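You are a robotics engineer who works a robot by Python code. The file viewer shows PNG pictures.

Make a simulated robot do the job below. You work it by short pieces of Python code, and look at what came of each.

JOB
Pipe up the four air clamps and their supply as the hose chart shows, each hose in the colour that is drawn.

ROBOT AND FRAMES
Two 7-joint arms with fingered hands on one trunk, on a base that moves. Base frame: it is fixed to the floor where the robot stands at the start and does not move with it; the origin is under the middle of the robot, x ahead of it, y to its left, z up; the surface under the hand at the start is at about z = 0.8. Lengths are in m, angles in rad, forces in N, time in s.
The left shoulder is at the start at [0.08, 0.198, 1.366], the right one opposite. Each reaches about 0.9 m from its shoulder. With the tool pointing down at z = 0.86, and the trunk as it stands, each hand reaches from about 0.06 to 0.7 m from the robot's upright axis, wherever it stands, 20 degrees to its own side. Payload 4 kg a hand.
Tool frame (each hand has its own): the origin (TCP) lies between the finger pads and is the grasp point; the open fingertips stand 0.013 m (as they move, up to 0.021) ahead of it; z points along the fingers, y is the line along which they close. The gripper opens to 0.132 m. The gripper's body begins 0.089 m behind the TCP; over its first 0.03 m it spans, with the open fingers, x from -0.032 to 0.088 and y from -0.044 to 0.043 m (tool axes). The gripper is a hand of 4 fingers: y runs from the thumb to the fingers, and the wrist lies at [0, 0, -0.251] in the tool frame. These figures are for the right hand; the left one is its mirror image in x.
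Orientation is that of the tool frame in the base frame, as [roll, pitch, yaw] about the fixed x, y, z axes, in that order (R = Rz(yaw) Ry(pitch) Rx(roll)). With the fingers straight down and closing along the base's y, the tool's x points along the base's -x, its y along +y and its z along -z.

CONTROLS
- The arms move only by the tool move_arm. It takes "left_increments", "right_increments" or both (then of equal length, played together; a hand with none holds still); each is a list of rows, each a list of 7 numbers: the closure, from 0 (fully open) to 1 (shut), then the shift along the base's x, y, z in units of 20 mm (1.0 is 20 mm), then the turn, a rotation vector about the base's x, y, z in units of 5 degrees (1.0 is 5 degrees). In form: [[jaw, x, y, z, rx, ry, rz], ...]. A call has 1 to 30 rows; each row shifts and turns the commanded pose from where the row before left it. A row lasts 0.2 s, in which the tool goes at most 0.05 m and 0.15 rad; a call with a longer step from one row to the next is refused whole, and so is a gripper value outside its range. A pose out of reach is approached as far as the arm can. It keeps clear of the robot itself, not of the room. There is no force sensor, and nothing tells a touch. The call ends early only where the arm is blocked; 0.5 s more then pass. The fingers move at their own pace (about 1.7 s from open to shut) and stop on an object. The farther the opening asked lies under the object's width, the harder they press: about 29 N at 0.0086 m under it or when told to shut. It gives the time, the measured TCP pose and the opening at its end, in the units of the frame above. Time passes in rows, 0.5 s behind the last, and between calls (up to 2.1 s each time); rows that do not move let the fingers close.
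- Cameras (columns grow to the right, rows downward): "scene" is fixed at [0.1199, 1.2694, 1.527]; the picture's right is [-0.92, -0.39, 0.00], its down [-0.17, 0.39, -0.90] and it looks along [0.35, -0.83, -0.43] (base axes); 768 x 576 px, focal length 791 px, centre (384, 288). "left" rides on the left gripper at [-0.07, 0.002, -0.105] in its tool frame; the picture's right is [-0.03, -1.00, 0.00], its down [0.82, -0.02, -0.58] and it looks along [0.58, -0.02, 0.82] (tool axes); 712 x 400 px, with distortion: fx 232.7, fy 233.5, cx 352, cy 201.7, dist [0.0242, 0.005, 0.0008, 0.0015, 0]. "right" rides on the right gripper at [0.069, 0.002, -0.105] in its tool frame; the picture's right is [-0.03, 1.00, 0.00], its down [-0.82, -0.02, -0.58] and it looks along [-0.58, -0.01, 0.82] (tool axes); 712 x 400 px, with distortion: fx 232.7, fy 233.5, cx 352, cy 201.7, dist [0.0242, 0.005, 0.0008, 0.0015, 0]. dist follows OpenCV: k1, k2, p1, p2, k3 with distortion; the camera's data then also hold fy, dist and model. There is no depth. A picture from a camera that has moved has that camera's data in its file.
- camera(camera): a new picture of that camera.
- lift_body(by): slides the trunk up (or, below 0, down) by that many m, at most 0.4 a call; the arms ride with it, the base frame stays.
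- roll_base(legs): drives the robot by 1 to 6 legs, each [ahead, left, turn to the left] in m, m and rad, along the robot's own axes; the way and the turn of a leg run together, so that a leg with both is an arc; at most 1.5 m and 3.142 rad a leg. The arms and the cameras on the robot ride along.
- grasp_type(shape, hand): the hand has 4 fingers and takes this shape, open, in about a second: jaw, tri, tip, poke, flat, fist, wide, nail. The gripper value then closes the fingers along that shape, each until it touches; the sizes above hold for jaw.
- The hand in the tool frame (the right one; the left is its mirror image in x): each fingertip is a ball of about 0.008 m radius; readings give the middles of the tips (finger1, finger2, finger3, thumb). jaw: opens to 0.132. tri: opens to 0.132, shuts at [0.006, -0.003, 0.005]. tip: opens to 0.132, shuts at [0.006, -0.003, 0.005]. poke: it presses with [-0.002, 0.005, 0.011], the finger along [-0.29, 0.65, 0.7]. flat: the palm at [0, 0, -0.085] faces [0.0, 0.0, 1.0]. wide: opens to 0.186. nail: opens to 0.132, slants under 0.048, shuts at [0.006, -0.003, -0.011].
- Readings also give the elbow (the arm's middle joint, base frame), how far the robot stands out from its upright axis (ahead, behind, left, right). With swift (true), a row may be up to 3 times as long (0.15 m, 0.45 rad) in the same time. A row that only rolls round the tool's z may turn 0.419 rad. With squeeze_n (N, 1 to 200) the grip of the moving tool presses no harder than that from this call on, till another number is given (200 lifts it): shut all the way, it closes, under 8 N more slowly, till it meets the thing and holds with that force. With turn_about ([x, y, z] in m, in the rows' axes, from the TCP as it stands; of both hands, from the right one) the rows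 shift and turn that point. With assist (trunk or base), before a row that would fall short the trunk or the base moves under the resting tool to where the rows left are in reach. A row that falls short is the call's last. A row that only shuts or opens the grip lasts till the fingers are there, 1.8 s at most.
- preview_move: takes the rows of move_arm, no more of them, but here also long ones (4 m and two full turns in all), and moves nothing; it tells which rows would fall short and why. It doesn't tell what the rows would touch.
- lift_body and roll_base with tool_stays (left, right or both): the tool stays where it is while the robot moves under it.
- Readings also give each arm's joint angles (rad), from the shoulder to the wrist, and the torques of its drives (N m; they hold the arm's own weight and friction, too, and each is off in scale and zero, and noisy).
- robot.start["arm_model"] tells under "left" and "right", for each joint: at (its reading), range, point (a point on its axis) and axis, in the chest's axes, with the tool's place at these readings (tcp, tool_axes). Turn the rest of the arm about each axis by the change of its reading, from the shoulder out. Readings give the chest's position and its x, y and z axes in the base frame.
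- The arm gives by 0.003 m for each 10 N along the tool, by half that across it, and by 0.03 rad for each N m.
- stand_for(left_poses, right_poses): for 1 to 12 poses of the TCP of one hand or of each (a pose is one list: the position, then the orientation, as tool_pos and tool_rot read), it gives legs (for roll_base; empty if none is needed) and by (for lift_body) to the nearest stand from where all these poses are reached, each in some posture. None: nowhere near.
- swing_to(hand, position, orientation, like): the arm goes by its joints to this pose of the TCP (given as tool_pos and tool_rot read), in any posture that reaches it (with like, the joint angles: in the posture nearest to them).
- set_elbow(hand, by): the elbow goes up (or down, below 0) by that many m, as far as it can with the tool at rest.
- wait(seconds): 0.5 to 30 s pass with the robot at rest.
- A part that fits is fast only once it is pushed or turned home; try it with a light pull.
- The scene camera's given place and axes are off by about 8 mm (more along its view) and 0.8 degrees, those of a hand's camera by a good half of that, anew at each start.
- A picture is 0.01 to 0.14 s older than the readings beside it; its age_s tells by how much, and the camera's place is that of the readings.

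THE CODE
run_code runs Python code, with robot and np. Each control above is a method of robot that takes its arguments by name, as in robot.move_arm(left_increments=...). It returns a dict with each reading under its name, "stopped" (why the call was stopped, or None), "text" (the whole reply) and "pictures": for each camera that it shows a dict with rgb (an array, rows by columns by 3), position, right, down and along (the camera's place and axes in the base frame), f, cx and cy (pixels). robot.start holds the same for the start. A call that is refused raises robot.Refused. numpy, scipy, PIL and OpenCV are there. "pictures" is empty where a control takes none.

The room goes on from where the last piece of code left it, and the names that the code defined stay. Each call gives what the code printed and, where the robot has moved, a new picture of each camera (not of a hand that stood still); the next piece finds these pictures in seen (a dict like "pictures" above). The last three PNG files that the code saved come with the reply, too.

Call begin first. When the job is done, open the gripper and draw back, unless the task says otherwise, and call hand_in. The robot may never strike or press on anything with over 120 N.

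Request:
begin()

```text
The code runs in /workdir/runs/start0.
time: 0.0
left_tool_pos: [0.3604, 0.1462, 0.9861]
left_tool_rot: [3.142, 0.0, 3.141]
left_gripper_width: 0.1317
left_shape: jaw
left_fingertips: [[-0.0171, 0.0733, 0.0044], [0.0183, 0.074, 0.0048], [0.0181, -0.0742, 0.0053], [-0.0182, -0.0742, 0.0051]]
left_joint angles: [-0.182, -0.899, 1.487, 1.421, 2.002, 2.691, -2.531]
left_joint torques: [0.35, 3.57, 9.35, 5.26, 0.12, -0.31, 0.04]
left_elbow: [0.073, 0.2003, 1.1406]
right_tool_pos: [0.3424, -0.1827, 0.9864]
right_tool_rot: [3.141, 0.001, 3.141]
right_gripper_width: 0.1318
right_shape: jaw
right_fingertips: [[0.0175, 0.0737, 0.0053], [-0.0178, 0.0741, 0.0044], [-0.0174, -0.0738, 0.0051], [0.0181, -0.0738, 0.0048]]
right_joint angles: [-0.056, -0.969, 1.452, 1.538, 1.972, 2.723, 0.457]
right_joint torques: [-0.82, 2.2, 10.13, 6.13, -0.03, -0.04, -0.02]
right_elbow: [0.053, -0.1978, 1.139]
trunk travel left (down, up): [-0.775, 0.065]
robot x, y, heading: [-0.0003, -0.0011, 0.002]
stands out: [0.454, 0.275, 0.283, 0.275]
chest position: [0.001, 0.0002, 1.3657]
chest axes: [[1.0, 0.0, -0.0007], [0.0, 1.0, 0.0001], [0.0007, -0.0001, 1.0]]
at 0 s; pictures: scene, right, left
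```

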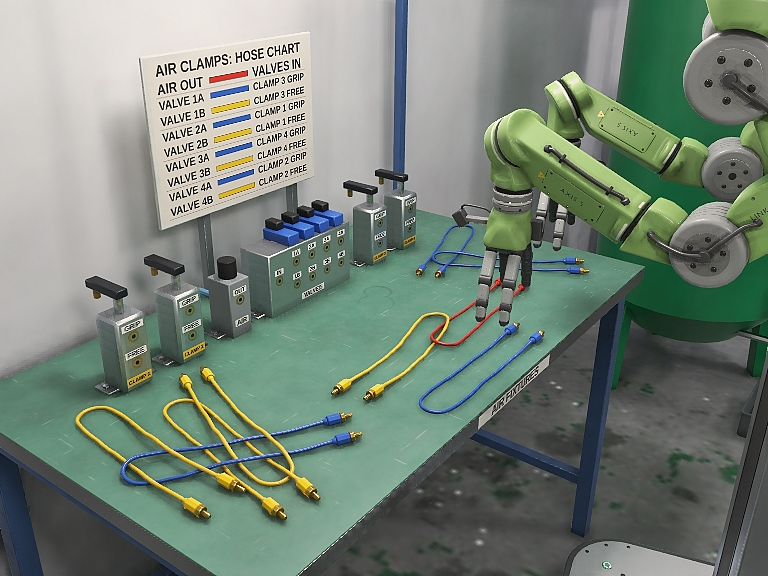

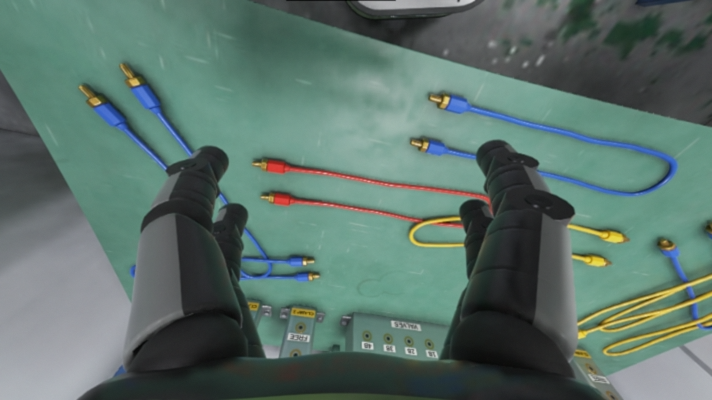

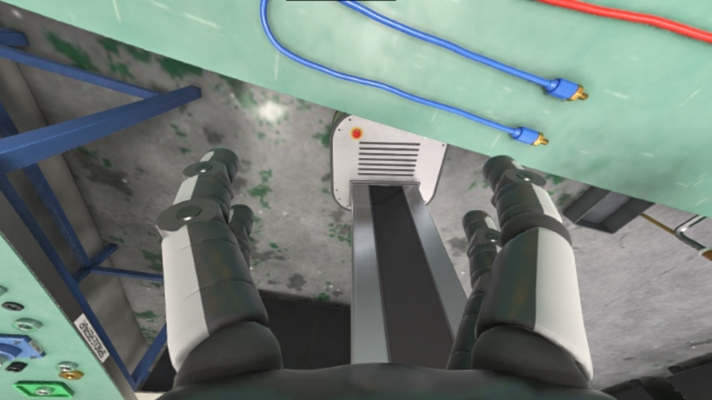

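```python
import numpy as np, cv2, os, json
from PIL import Image
s=robot.start
print(s.keys())
for k,p in s['pictures'].items():
    print(k,{a:(b if a!='rgb' else b.shape) for a,b in p.items()})
print(s['arm_model'])
im=s['pictures']['scene']['rgb']
def crop(im,x0,y0,x1,y1,k,name):
    c=cv2.resize(im[y0:y1,x0:x1],None,fx=k,fy=k,interpolation=cv2.INTER_CUBIC)
    Image.fromarray(c).save(name)
crop(im,130,20,330,240,4,'a.png')
crop(im,70,160,440,410,3.5,'b.png')
crop(im,60,340,400,540,3.5,'c.png')
print(os.listdir('.'))
```

```text
dict_keys(['stopped', 'text', 'time', 'left_tool_pos', 'left_tool_rot', 'left_gripper_width', 'left_shape', 'left_fingertips', 'left_joint angles', 'left_joint torques', 'left_elbow', 'right_tool_pos', 'right_tool_rot', 'right_gripper_width', 'right_shape', 'right_fingertips', 'right_joint angles', 'right_joint torques', 'right_elbow', 'trunk travel left (down, up)', 'robot x, y, heading', 'stands out', 'chest position', 'chest axes', 'pictures', 'arm_model'])
scene {'position': array([0.1199, 1.2694, 1.527 ]), 'right': array([-0.9207, -0.3904,  0.    ]), 'down': array([-0.167 ,  0.3938, -0.9039]), 'along': array([ 0.3528, -0.8322, -0.4277]), 'f': 791.3, 'cx': 384.0, 'cy': 288.0, 'age_s': 0.029, 'rgb': (576, 768, 3)}
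right {'position': array([ 0.2731, -0.1809,  1.0911]), 'right': array([ 2.500e-02,  9.997e-01, -7.000e-04]), 'down': array([ 0.8158, -0.0199,  0.5778]), 'along': array([ 0.5777, -0.015 , -0.8161]), 'f': 232.7, 'cx': 352.0, 'cy': 201.7, 'fy': 233.5, 'dist': array([0.0242, 0.005 , 0.0008, 0.0015, 0.    ]), 'model': 'radial', 'age_s': 0.045, 'rgb': (400, 712, 3)}
left {'position': array([0.4288, 0.1481, 1.0933]), 'right': array([ 0.0256, -0.9997, -0.    ]), 'down': array([-0.8163, -0.0209,  0.5772]), 'along': array([-0.577 , -0.0147, -0.8165]), 'f': 232.7, 'cx': 352.0, 'cy': 201.7, 'fy': 233.5, 'dist': array([0.0242, 0.005 , 0.0008, 0.0015, 0.    ]), 'model': 'radial', 'age_s': 0.017, 'rgb': (400, 712, 3)}
{'left': {'at': [-0.18064, -0.89832, 1.48702, 1.42157, 2.00102, 2.6913, -2.5309], 'range': [[-1.8675, 1.8675], [-1.15192, 2.16421], [-0.45379, 1.65806], [0.03491, 2.56563], [-2.86234, 2.86234], [-2.86234, 2.86234], [-3.00197, 3.00197]], 'point': [[0.0789, 0.1976, 0.1002], [0.079, 0.1976, 0.0002], [-0.0502, 0.2212, -0.1045], [0.0711, 0.1991, -0.2241], [0.1731, 0.1804, -0.2151], [0.3578, 0.1467, -0.1266], [0.3579, 0.1466, -0.1966]], 'axis': [[-0.0007, 0.0001, 1.0], [-0.1797, -0.9837, -0.0001], [-0.1797, -0.9837, -0.0001], [-0.1797, -0.9837, -0.0001], [-0.8899, 0.1626, -0.4262], [-0.7102, 0.4968, 0.4988], [-0.0013, 0.0009, 1.0]], 'slides': [False, False, False, False, False, False, False], 'tcp': [0.3581, 0.1465, -0.378], 'tool_axes': [[-1.0, -0.0002, -0.0013], [-0.0002, 1.0, -0.0009], [0.0013, -0.0009, -1.0]]}, 'right': {'at': [-0.05637, -0.96779, 1.45159, 1.53711, 1.97222, 2.72341, 0.4578], 'range': [[-1.8675, 1.8675], [-1.15192, 2.16421], [-0.45379, 1.65806], [0.03491, 2.56563], [-2.86234, 2.86234], [-2.86234, 2.86234], [-3.00197, 3.00197]], 'point': [[0.0789, -0.1974, 0.1003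], [0.079, -0.1975, 0.0002], [-0.059, -0.2053, -0.0951], [0.0509, -0.1991, -0.227], [0.1543, -0.1932, -0.2168], [0.3407, -0.1827, -0.1264], [0.3408, -0.1827, -0.1964]], 'axis': [[0.0007, -0.0001, -1.0], [0.0564, -0.9984, 0.0001], [0.0564, -0.9984, 0.0001], [0.0564, -0.9984, 0.0001], [0.8986, 0.0508, 0.4358], [0.7772, 0.3827, -0.4995], [0.0008, 0.0001, -1.0]], 'slides': [False, False, False, False, False, False, False], 'tcp': [0.341, -0.1827, -0.3778], 'tool_axes': [[-1.0, 0.0, -0.0008], [0.0, 1.0, 0.0001], [0.0008, 0.0001, -1.0]]}}
['now.json', '.link', '.new', 'a.png', '.mark', 'c.png', '.shown', 'printed.txt', 'pics', 'b.png']
at 0 s; pictures: a.png, b.png, c.png
```

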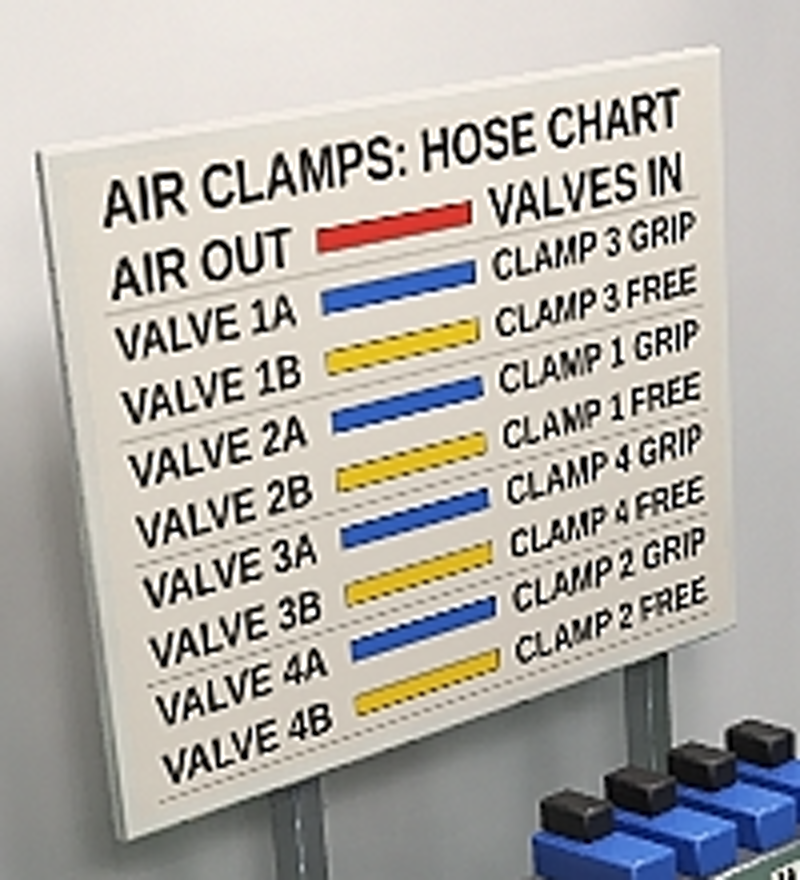

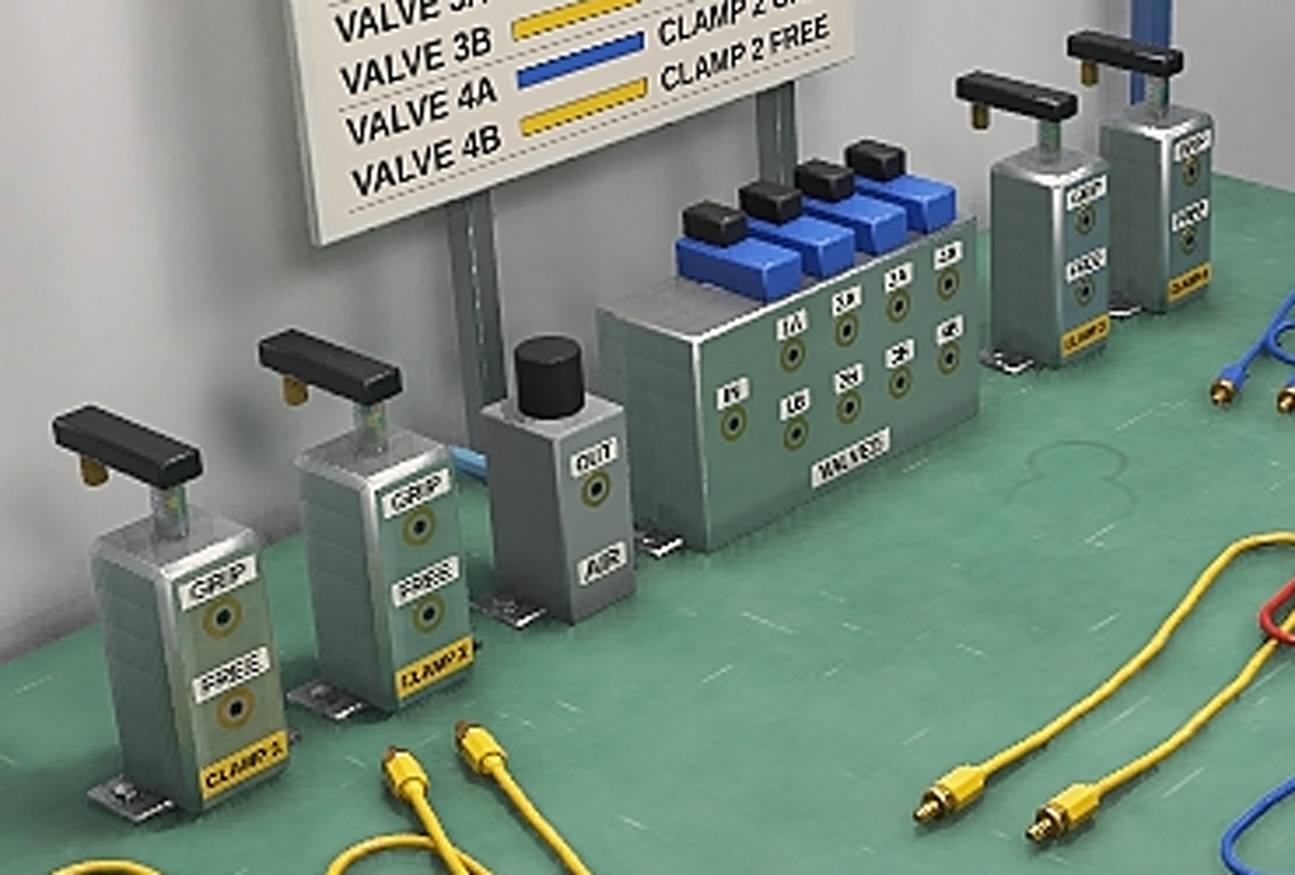

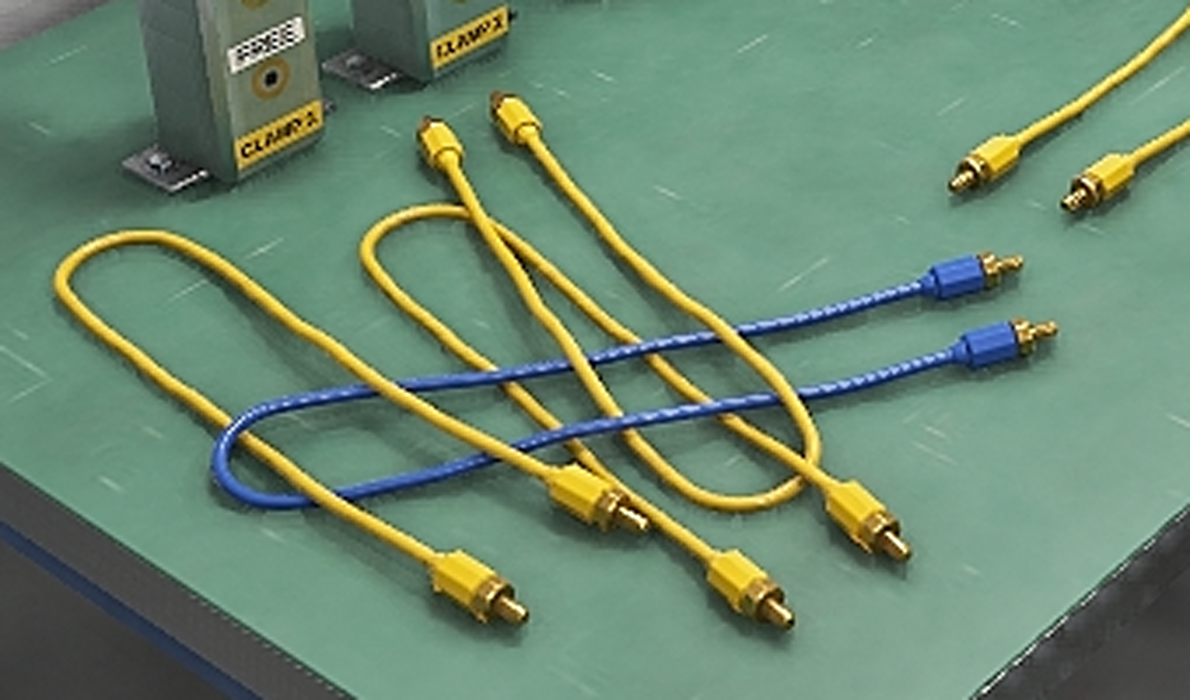

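```python
import time
from scipy.spatial.transform import Rotation as Rot
np.set_printoptions(precision=4,suppress=True,linewidth=160)
def camR(p): 
    R=np.array([p['right'],p['down'],p['along']]).T
    u,_,vt=np.linalg.svd(R); return u@vt
def camK(p): return np.array([[p['f'],0,p['cx']],[0,p.get('fy',p['f']),p['cy']],[0,0,1.]])
def camD(p): return np.array(p.get('dist',np.zeros(5)),float)
def ray(p,uv):
    n=cv2.undistortPoints(np.array(uv,float).reshape(-1,1,2),camK(p),camD(p)).reshape(-1,2)
    d=np.c_[n,np.ones(len(n))]@camR(p).T
    d/=np.linalg.norm(d,axis=1)[:,None]
    return d[0] if np.ndim(uv)==1 else d
def onz(p,uv,z=0.8):
    d=ray(p,uv); o=np.array(p['position'])
    t=(z-o[2])/d[...,2]
    return o+d*(t[...,None] if np.ndim(t) else t)
def proj(p,X):
    X=np.array(X,float); Xc=(X.reshape(-1,3)-p['position'])@camR(p)
    uv,_=cv2.projectPoints(Xc,np.zeros(3),np.zeros(3),camK(p),camD(p))
    uv=uv.reshape(-1,2)
    return uv[0] if X.ndim==1 else uv
def tri(obs):
    A=np.zeros((3,3));b=np.zeros(3)
    for p,uv in obs:
        d=ray(p,uv);M=np.eye(3)-np.outer(d,d);A+=M;b+=M@p['position']
    X=np.linalg.solve(A,b)
    return X,[proj(p,X)-uv for p,uv in obs]
sc=s['pictures']['scene']
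for n,uv in dict(corner_fr=(644,267),front_mid=(480,415),front_l=(318,560),left_edge=(0,437),left_e2=(170,543),back=(0,380),backr=(420,210),
   c1l=(127,391),c1r=(152,379),c2l=(183,362),c2r=(205,352),airl=(233,337),airr=(251,329),vl=(272,317),vr=(349,278),c3l=(372,265),c3r=(387,259),c4l=(403,249),c4r=(416,243)).items():
    print(n,onz(sc,uv))
for n,uv in dict(y1a=(197,508),y1b=(229,483),y2a=(273,508),y2b=(307,488),y3a=(186,382),y3b=(207,374),b1a=(334,419),b1b=(343,438),y4a=(343,386),y4b=(376,391),b2a=(510,330),b2b=(535,339),b3a=(571,261),b3b=(575,270),b4a=(421,269),b4b=(441,270)).items():
    print(n,onz(sc,uv,0.808))
crop(im,380,200,660,430,4,'a.png')
crop(s['pictures']['right']['rgb'],0,0,712,400,2,'b.png')
```

```text
corner_fr [ 0.2185 -0.4789  0.8   ]
front_mid [0.3919 0.2333 0.8   ]
front_l [0.4864 0.6154 0.8   ]
left_edge [1.0539 0.5781 0.8   ]
left_e2 [0.674 0.663 0.8  ]
back [1.1844 0.4549 0.8   ]
backr [ 0.8228 -0.6387  0.8   ]
c1l [0.9598 0.3974 0.8   ]
c1r [0.9452 0.3499 0.8   ]
c2l [0.9304 0.2813 0.8   ]
c2r [0.9148 0.2358 0.8   ]
airl [0.8987 0.1672 0.8   ]
airr [0.8842 0.1263 0.8   ]
vl [0.8724 0.0665 0.8   ]
vr [ 0.8109 -0.1624  0.8   ]
c3l [ 0.7929 -0.2476  0.8   ]
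c3r [ 0.7748 -0.2931  0.8   ]
c4l [ 0.763  -0.3641  0.8   ]
c4r [ 0.7479 -0.412   0.8   ]
y1a [0.6747 0.6018 0.808 ]
y1b [0.6638 0.5413 0.808 ]
y2a [0.5811 0.5621 0.808 ]
y2b [0.5584 0.5082 0.808 ]
y3a [0.8769 0.3453 0.808 ]
y3b [0.8589 0.3097 0.808 ]
b1a [0.5973 0.345  0.808 ]
b1b [0.5626 0.3845 0.808 ]
y4a [0.626  0.2526 0.808 ]
y4b [0.5687 0.2451 0.808 ]
b2a [ 0.4182 -0.0508  0.808 ]
b2b [ 0.3661 -0.0345  0.808 ]
b3a [ 0.3753 -0.4297  0.808 ]
b3b [ 0.3573 -0.3824  0.808 ]
b4a [ 0.6756 -0.2534  0.808 ]
b4b [ 0.6326 -0.2656  0.808 ]
at 0 s; pictures: a.png, b.png
```

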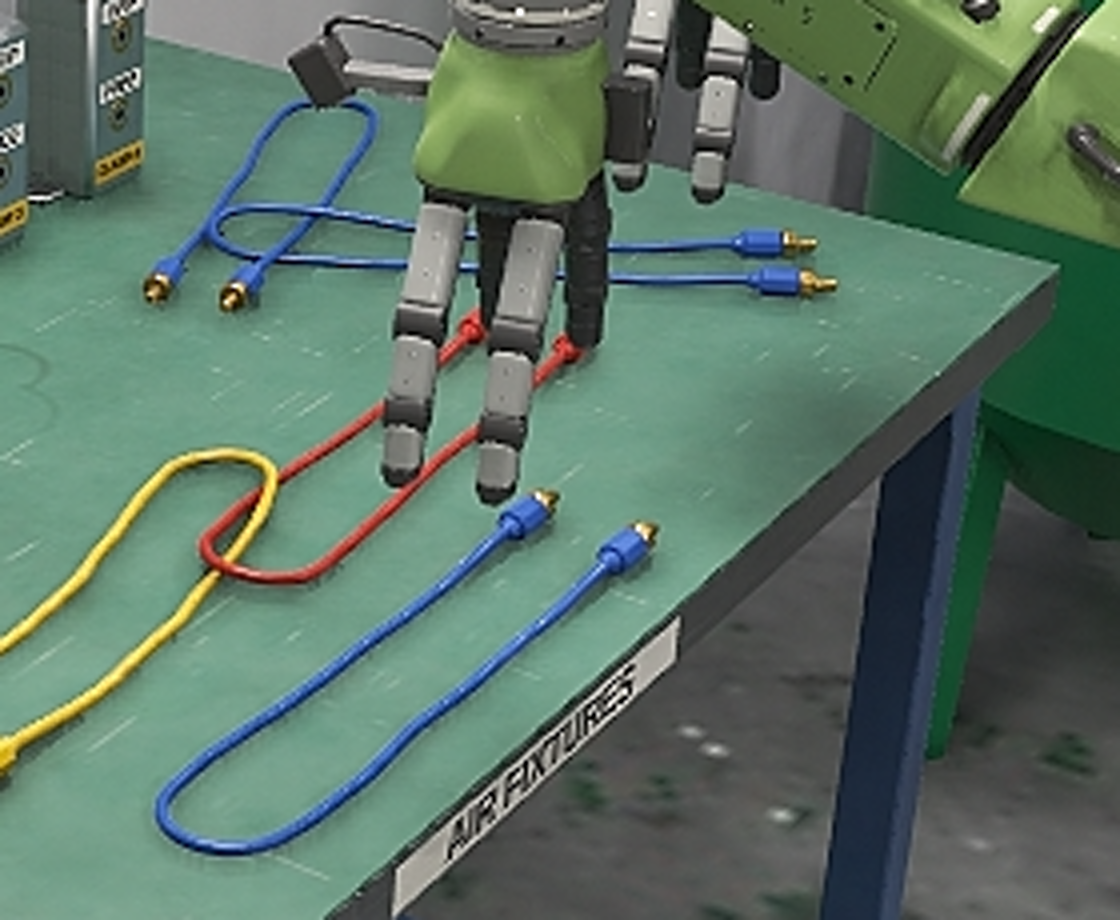

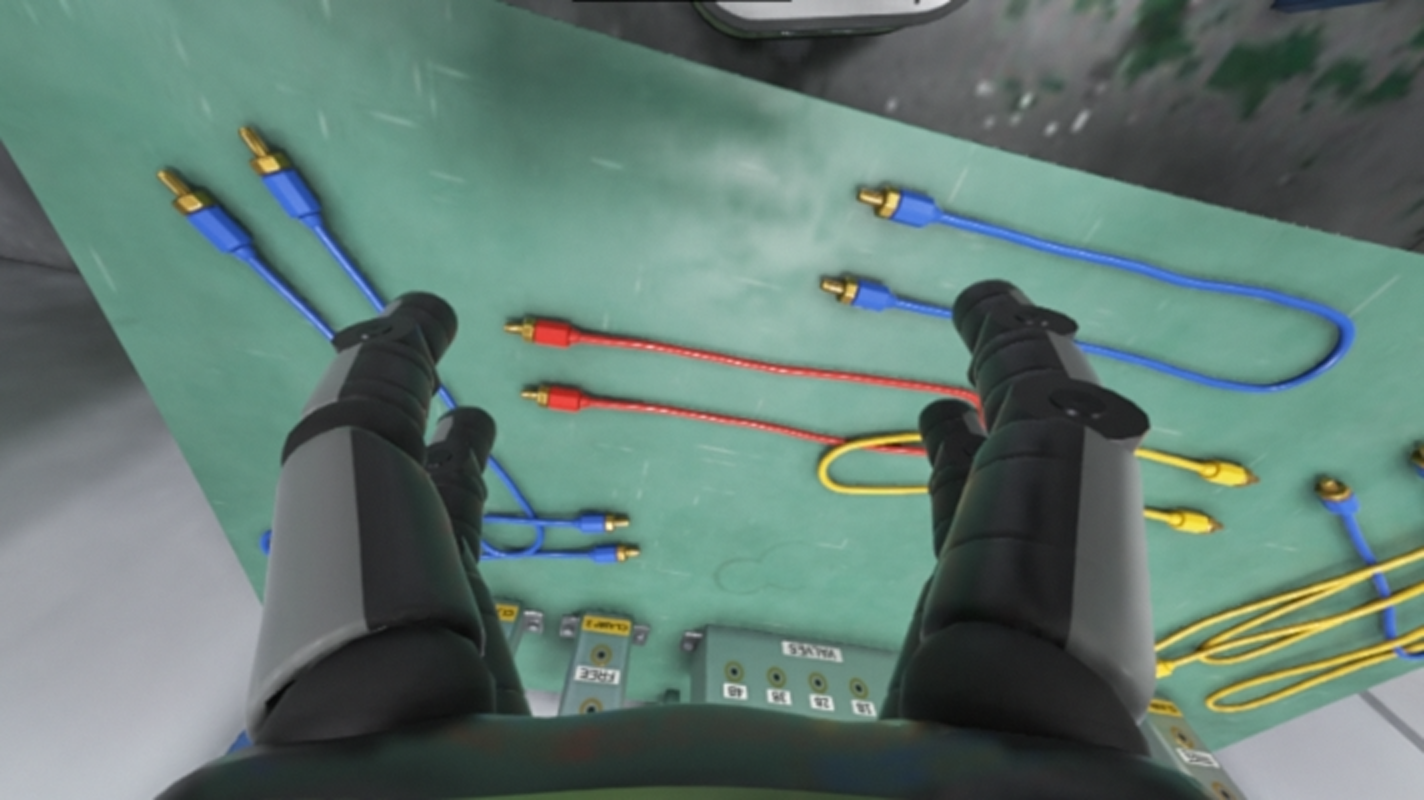

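```python
ims=[]
for shape in ['tri','tip','nail']:
    r=robot.grasp_type(shape=shape,hand='right')
    print(shape,r['right_gripper_width'],r['right_fingertips'])
    for c in [0.5,0.75,0.87,1.0]:
        r=robot.move_arm(right_increments=[[c,0,0,0,0,0,0]])
        print('  ',c,r['right_gripper_width'],r['right_fingertips'], r['time'], list(r['pictures'].keys()))
        if c==0.87:
            a=robot.camera(camera='right')['pictures']['right']['rgb']
            b=robot.camera(camera='scene')['pictures']['scene']['rgb']
            b=cv2.resize(b[170:270,500:600],(400,400),interpolation=cv2.INTER_CUBIC)
            ims.append(np.hstack([a,b]))
Image.fromarray(np.vstack(ims)).save('a.png')
print(r['text'])
```

```text
tri 0.1318 [[0.0175, 0.0737, 0.0053], [-0.0178, 0.0741, 0.0044], [-0.0174, -0.0738, 0.0051], [0.0181, -0.0738, 0.0048]]
   0.5 0.0656 [[0.0181, 0.0408, 0.0049], [-0.0177, 0.0413, 0.0053], [-0.0183, -0.0414, 0.0056], [0.018, -0.0411, 0.0042]] 3.5 []
   0.75 0.0334 [[0.018, 0.0239, 0.0053], [-0.0176, 0.0243, 0.005], [-0.0179, -0.0234, 0.0044], [0.0174, -0.024, 0.0055]] 4.8 []
   0.87 0.0154 [[0.0181, 0.0156, 0.0048], [-0.0181, 0.0146, 0.005], [-0.0175, -0.0147, 0.0049], [0.0174, -0.0148, 0.0055]] 6.0 []
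   1.0 0.0001 [[0.0175, 0.0053, 0.0043], [-0.018, 0.0046, 0.0039], [-0.0176, -0.0054, 0.0032], [0.0176, -0.0037, 0.0039]] 7.3 []
tip 0.1237 [[0.0185, 0.0656, 0.0076], [-0.0179, 0.0679, 0.008], [-0.0184, -0.0689, 0.008], [0.0181, -0.0696, 0.0064]]
   0.5 0.0656 [[0.0177, 0.0386, 0.0045], [-0.0185, 0.0385, 0.0046], [-0.0179, -0.0382, 0.0048], [0.0178, -0.0425, 0.0064]] 10.1 []
   0.75 0.0304 [[0.0179, 0.0196, 0.0044], [-0.018, 0.0196, 0.0035], [-0.0178, -0.0207, 0.0031], [0.0175, -0.0232, 0.0052]] 11.3 []
   0.87 0.0175 [[0.0175, 0.0145, 0.0028], [-0.0179, 0.015, 0.0051], [-0.0185, -0.0149, 0.0058], [0.0183, -0.0162, 0.0049]] 12.4 []
   1.0 0.0001 [[0.0177, 0.0067, 0.0051], [-0.0178, 0.0063, 0.0058], [-0.0176, -0.0064, 0.0049], [0.0178, -0.0038, 0.0052]] 13.7 []
nail 0.1245 [[0.0183, 0.0694, 0.0074], [-0.0176, 0.0702, 0.006], [-0.0173, -0.0698, 0.0068], [0.0181, -0.0711, 0.0072]]
   0.5 0.066 [[0.0181, 0.0384, 0.0018], [-0.0182, 0.0381, 0.0008], [-0.0174, -0.0394, 0.0019], [0.0173, -0.0405, 0.0026]] 16.6 []
   0.75 0.0334 [[0.018, 0.0232, -0.011], [-0.018, 0.0231, -0.0112], [-0.0179, -0.0233, -0.0116], [0.0185, -0.026, -0.0095]] 17.8 []
   0.87 0.0163 [[0.0178, 0.016, -0.0106], [-0.0179, 0.0161, -0.0106], [-0.0185, -0.016, -0.0108], [0.0188, -0.0176, -0.0112]] 19.1 []
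   1.0 0.0005 [[0.0182, 0.0036, -0.0122], [-0.0181, 0.0061, -0.0104], [-0.0177, -0.0051, -0.0095], [0.0177, -0.0062, -0.0109]] 20.4 []
time: 20.4
left_tool_pos: [0.3602, 0.1457, 0.9857]
left_tool_rot: [3.142, -0.002, 3.141]
left_gripper_width: 0.1317
left_shape: jaw
left_fingertips: [[-0.0171, 0.0733, 0.0044], [0.0183, 0.074, 0.0048], [0.0181, -0.0742, 0.0053], [-0.0182, -0.0742, 0.0051]]
left_joint angles: [-0.182, -0.897, 1.485, 1.421, 2.002, 2.691, -2.529]
left_joint torques: [0.38, 3.58, 9.25, 5.28, 0.13, -0.25, 0.04]
left_elbow: [0.073, 0.2003, 1.1406]
right_tool_pos: [0.342, -0.1815, 0.9876]
right_tool_rot: [3.141, -0.001, 3.141]
right_gripper_width: 0.0005
right_shape: nail
right_fingertips: [[0.0182, 0.0036, -0.0122], [-0.0181, 0.0061, -0.0104], [-0.0177, -0.0051, -0.0095], [0.0177, -0.0062, -0.0109]]
right_joint angles: [-0.058, -0.97, 1.454, 1.538, 1.97, 2.726, 0.457]
right_joint torques: [-0.77, 2.16, 10.16, 6.19, -0.01, -0.05, -0.01]
right_elbow: [0.0519, -0.2023, 1.1383]
right joints allow a turn about the tool's z of: [2.618, -3.665]
trunk travel left (down, up): [-0.775, 0.065]
robot x, y, heading: [-0.0003, -0.0011, 0.002]
stands out: [0.454, 0.275, 0.283, 0.275]
chest position: [0.001, 0.0002, 1.3657]
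chest axes: [[1.0, 0.0, -0.0007], [0.0, 1.0, 0.0001], [0.0007, -0.0001, 1.0]]
at 20 s; pictures: scene, right, a.png
```

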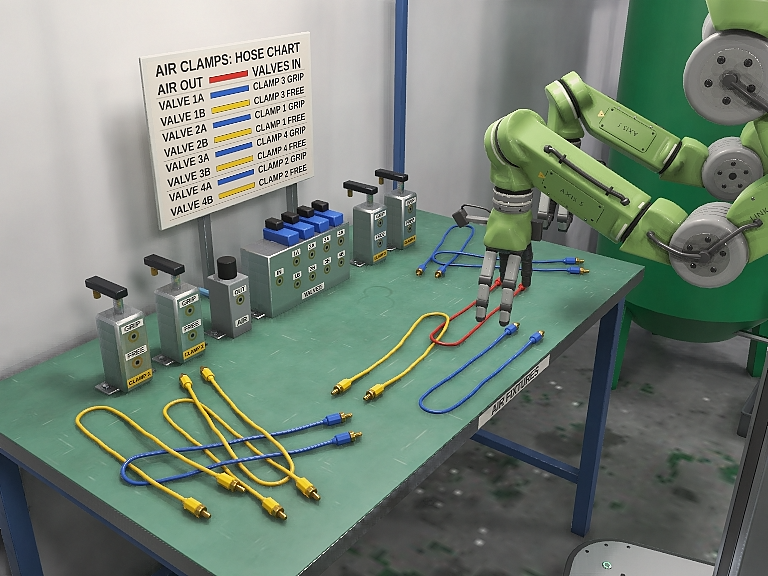

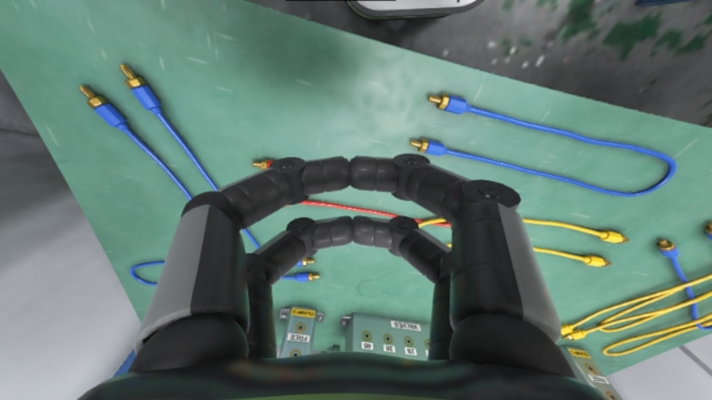

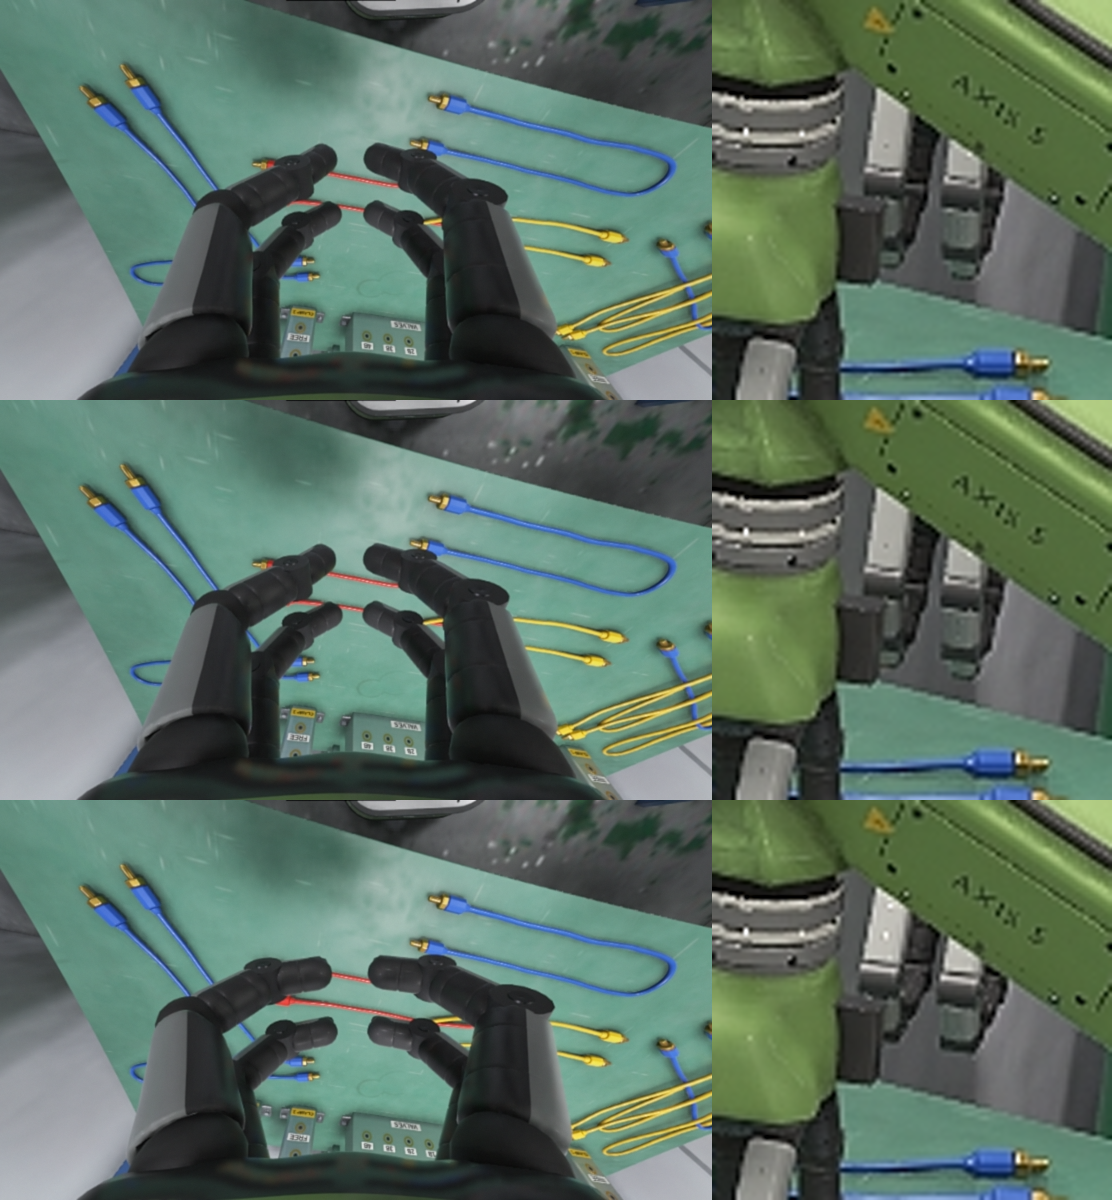

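```python
r=robot.move_arm(right_increments=[[0.5,0,0,0,0,0,0]])
r=robot.grasp_type(shape='jaw',hand='right')
r=robot.move_arm(right_increments=[[0.87,0,0,0,0,0,0]])
print(r['right_gripper_width'],r['right_fingertips'])
for i in range(3):
    r=robot.wait(seconds=0.5); print(r['right_tool_pos'],r['right_tool_rot'],r['robot x, y, heading'])
r=robot.camera(camera='right'); print(r.keys()); p=r['pictures']['right']; print({a:b for a,b in p.items() if a!='rgb'})
crop(p['rgb'],120,100,600,400,3,'a.png')
help(robot)
```

```text
0.0161 [[0.0173, 0.0098, 0.0029], [-0.0175, 0.0099, 0.0034], [-0.0186, -0.0101, 0.0024], [0.0178, -0.0137, 0.0041]]
[0.342, -0.1815, 0.9876] [3.141, -0.001, 3.141] [-0.0003, -0.0011, 0.002]
[0.342, -0.1815, 0.9876] [3.141, -0.001, 3.141] [-0.0003, -0.0011, 0.002]
[0.342, -0.1815, 0.9876] [3.141, -0.001, 3.141] [-0.0003, -0.0011, 0.002]
dict_keys(['stopped', 'text', 'taken', 'pictures'])
{'position': array([ 0.2726, -0.1806,  1.0915]), 'right': array([ 0.025 ,  0.9997, -0.0007]), 'down': array([ 0.8163, -0.0199,  0.5772]), 'along': array([ 0.5771, -0.015 , -0.8165]), 'f': 232.7, 'cx': 352.0, 'cy': 201.7, 'fy': 233.5, 'dist': array([0.0242, 0.005 , 0.0008, 0.0015, 0.    ]), 'model': 'radial', 'age_s': 0.04}
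Help on Robot in module __main__ object:

class Robot(builtins.object)
 |  Methods defined here:
 |
 |  __getattr__(self, name)
 |
 |  __init__(self)
 |      Initialize self.  See help(type(self)) for accurate signature.
 |
 |  ----------------------------------------------------------------------
 |  Data descriptors defined here:
 |
 |  __dict__
 |      dictionary for instance variables
 |
 |  __weakref__
 |      list of weak references to the object
 |
 |  ----------------------------------------------------------------------
 |  Data and other attributes defined here:
 |
 |  Refused = <class '__main__.Refused'>
at 27 s; pictures: scene, right, a.png
```

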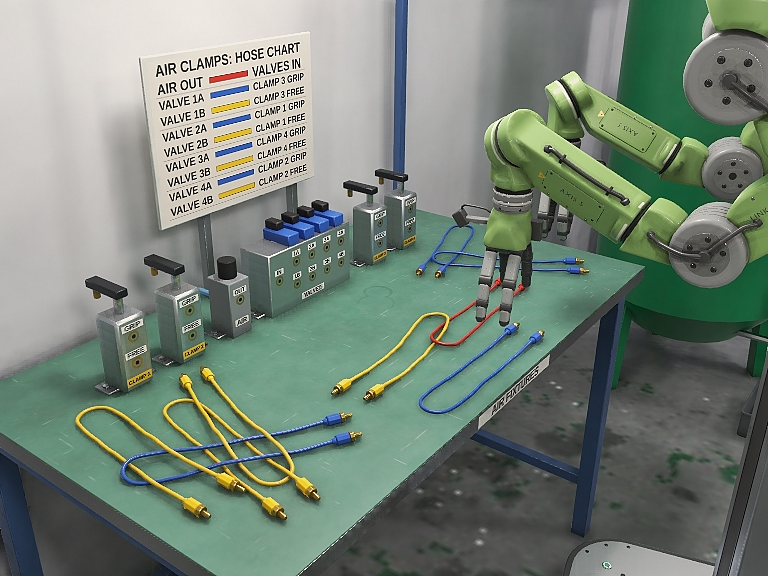

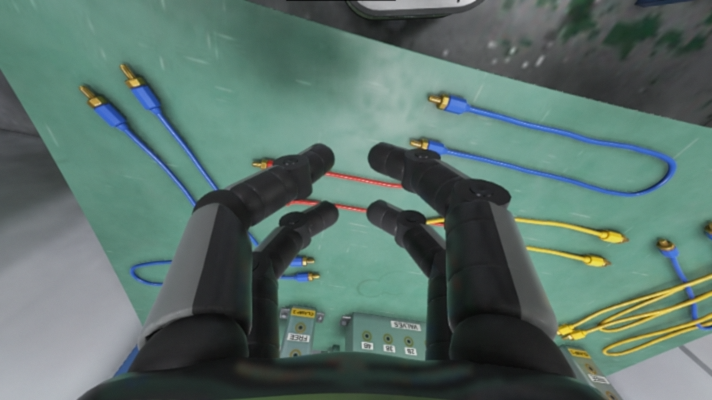

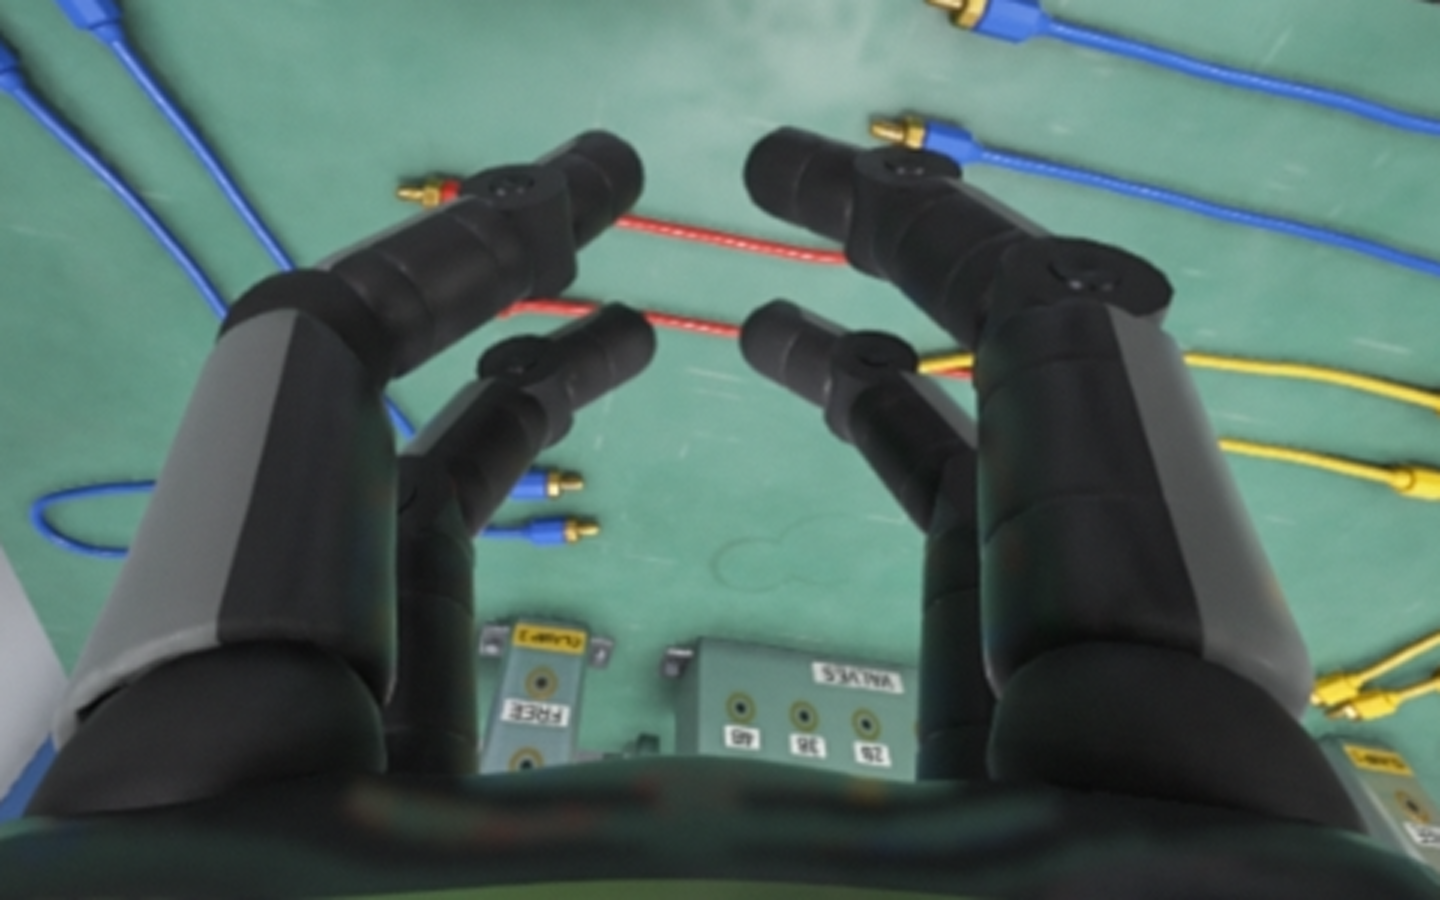

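```python
TH=-0.253
def Rz(a): return Rot.from_euler('z',a).as_matrix()
def W(u,v,z): return Rz(TH)@np.array([u,v,z],float)
def T(X): return np.array(X,float)@Rz(TH)
S={'r':None}; JAW={'left':0.0,'right':0.87}
def upd(r):
    if 'left_tool_pos' in r: S['r']=r
    if r.get('stopped'): print('STOPPED:',r['stopped'])
    return r
upd(robot.wait(seconds=0.5))
def pose(h):
    r=S['r']; return np.array(r[h+'_tool_pos']),Rot.from_euler('xyz',r[h+'_tool_rot']).as_matrix()
def Rtool(h,yaw=0.,tilt=0.,roll=0.):
    # yaw (deg, table frame) = the way the camera looks / the plug points; tilt>0: fingers lean forward; roll about forward axis
    B=np.array([[-1,0,0],[0,1,0],[0,0,-1.]]) if h=='right' else np.array([[1,0,0],[0,-1,0],[0,0,-1.]])
    return Rz(TH+np.radians(yaw))@Rot.from_euler('x',np.radians(roll)).as_matrix()@Rot.from_euler('y',-np.radians(tilt)).as_matrix()@B
def mkrows(dp,rv,jaw,step=0.03,astep=0.12,nmin=1):
    n=int(max(nmin,np.ceil(np.linalg.norm(dp)/step),np.ceil(np.linalg.norm(rv)/astep)))
    return [[float(jaw)]+list(map(float,np.array(dp)/n/0.02))+list(map(float,np.degrees(rv)/n/5)) for _ in range(n)]
def play(h,rows,**kw):
    r=None
    for i in range(0,len(rows),30):
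        r=upd(robot.move_arm(**{h+'_increments':rows[i:i+30]},**kw))
        JAW[h]=rows[min(i+29,len(rows)-1)][0]
        if r.get('stopped'): break
    return r
def rel(h,dT=(0,0,0),rv=(0,0,0),jaw=None,step=0.03,astep=0.12,**kw):
    return play(h,mkrows(W(*dT),W(*np.radians(rv)),JAW[h] if jaw is None else jaw,step,astep),**kw)
def goto(h,pT,R=None,jaw=None,step=0.03,astep=0.12,**kw):
    p,Rc=pose(h)
    rv=np.zeros(3) if R is None else Rot.from_matrix(R@Rc.T).as_rotvec()
    r=play(h,mkrows(W(*pT)-p,rv,JAW[h] if jaw is None else jaw,step,astep),**kw)
    return r
def ypr(h,R):
    B=np.array([[-1,0,0],[0,1,0],[0,0,-1.]]) if h=='right' else np.array([[1,0,0],[0,-1,0],[0,0,-1.]])
    a=Rot.from_matrix(Rz(-TH)@R@B.T).as_euler('ZXY',degrees=True); return np.array([a[0],-a[2],a[1]])
def st(hs=('left','right')):
    r=S['r']
    for h in ([hs] if isinstance(hs,str) else hs):
        p,R=pose(h); print(h,'T',T(p),'yaw,tilt,roll',ypr(h,R).round(1),'w',r[h+'_gripper_width'],'q',r[h+'_joint angles'])
    b=r['robot x, y, heading']; print('base',T([b[0],b[1],0])[:2],round(np.degrees(b[2]-TH),1),'chest z',r['chest position'][2],'t',r['time'])
rel('left',rv=(0,0,90)); rel('left',rv=(0,0,90))
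rel('right',jaw=0.0)
st()
tgt=W(0.17,0.2,0)
r=upd(robot.roll_base(legs=[[0,0,TH]]))
r=upd(robot.roll_base(legs=[[0.17,0.2,0]]))
st(); print(r['stands out'])
```

```text
left T [0.3101 0.2313 0.9881] yaw,tilt,roll [14.6 -0.1 -0.1] w 0.1317 q [-0.182, -0.721, 1.183, 1.6, 1.829, 2.88, 0.442]
right T [ 0.3765 -0.0906  0.9875] yaw,tilt,roll [14.5 -0.1  0. ] w 0.1302 q [-0.056, -0.892, 1.306, 1.595, 2.002, 2.69, 0.487]
base [-0.     -0.0011] 14.6 chest z 1.3862 t 36.0
left T [0.5297 0.3507 0.9866] yaw,tilt,roll [ 0.3 -0.2 -0. ] w 0.1317 q [-0.182, -0.719, 1.183, 1.599, 1.829, 2.88, 0.44]
right T [0.5154 0.0222 0.987 ] yaw,tilt,roll [ 0.2 -0.1 -0.1] w 0.1302 q [-0.056, -0.892, 1.306, 1.593, 2.002, 2.69, 0.487]
base [0.1678 0.2018] 0.1 chest z 1.3866 t 39.9
[0.419, 0.275, 0.281, 0.275]
at 40 s; pictures: scene, right, left
```

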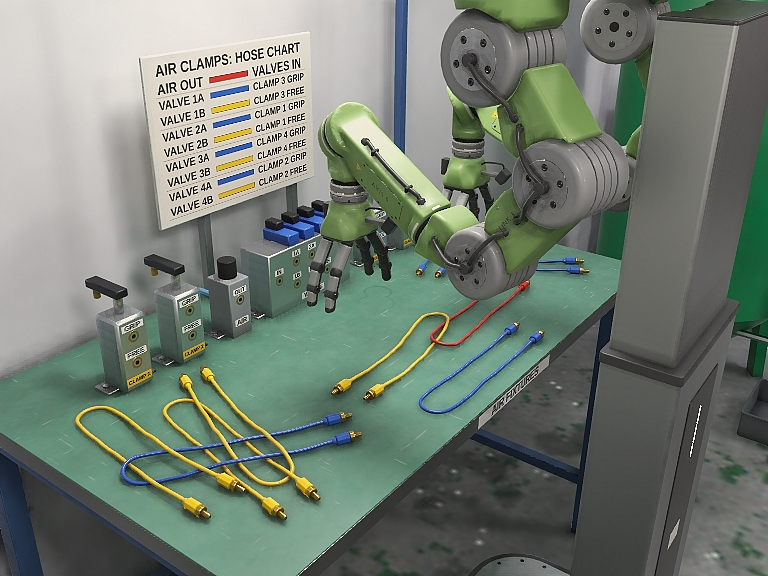

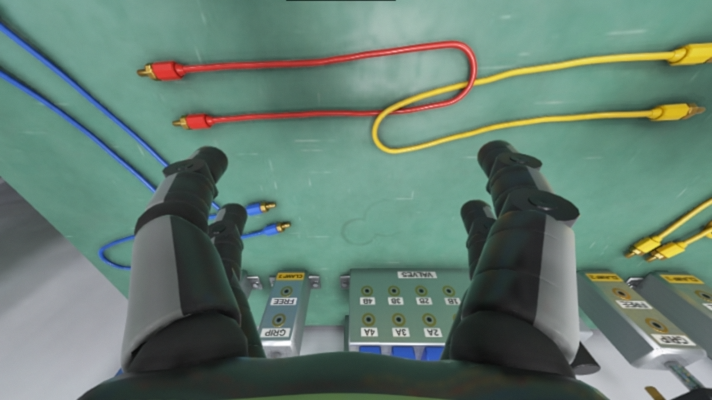

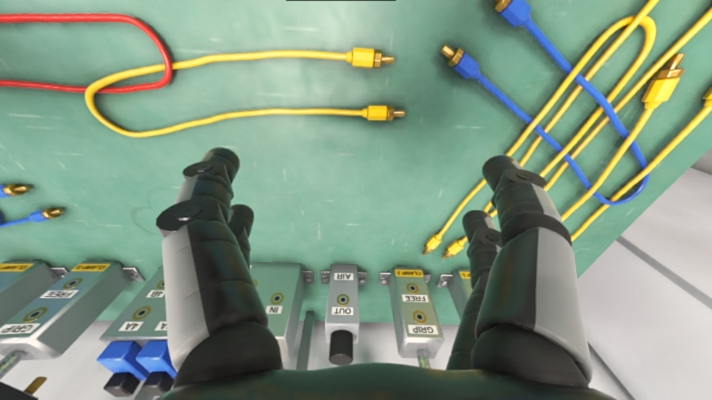

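```python
import pickle
VIEWS=[]
def snap(c,store=False):
    p=robot.camera(camera=c)['pictures'][c]; p=dict(p); p['cam']=c
    if c!='scene': p['tcp'],p['Rt']=pose(c)
    if store: VIEWS.append(p)
    return p
def up(im): return np.ascontiguousarray(im[::-1,::-1])
def save(im,name,k=1):
    if k!=1: im=cv2.resize(im,None,fx=k,fy=k,interpolation=cv2.INTER_CUBIC)
    Image.fromarray(im).save(name)
goto('left',(0.70,0.50,0.93),Rtool('left'))
goto('right',(0.72,0.14,0.92),Rtool('right'))
st(); print(S['r']['left_elbow'],S['r']['right_elbow'])
a=snap('right',True); b=snap('left',True)
save(up(a['rgb']),'a.png',2); save(up(b['rgb']),'b.png',2)
```

```text
left T [0.7047 0.4994 0.9296] yaw,tilt,roll [-0.2 -0.2 -0. ] w 0.1317 q [0.213, 0.127, 0.613, 1.166, 2.196, 2.45, 0.405]
right T [0.7221 0.1408 0.9171] yaw,tilt,roll [ 0.2 -0.1 -0. ] w 0.1315 q [-0.279, 0.169, 0.702, 0.925, 2.332, 2.253, 1.038]
base [0.1677 0.2018] 0.1 chest z 1.3837 t 44.8
[0.4998, 0.3218, 1.1147] [0.4255, -0.0578, 1.1374]
at 45 s; pictures: scene, right, left, a.png, b.png
```

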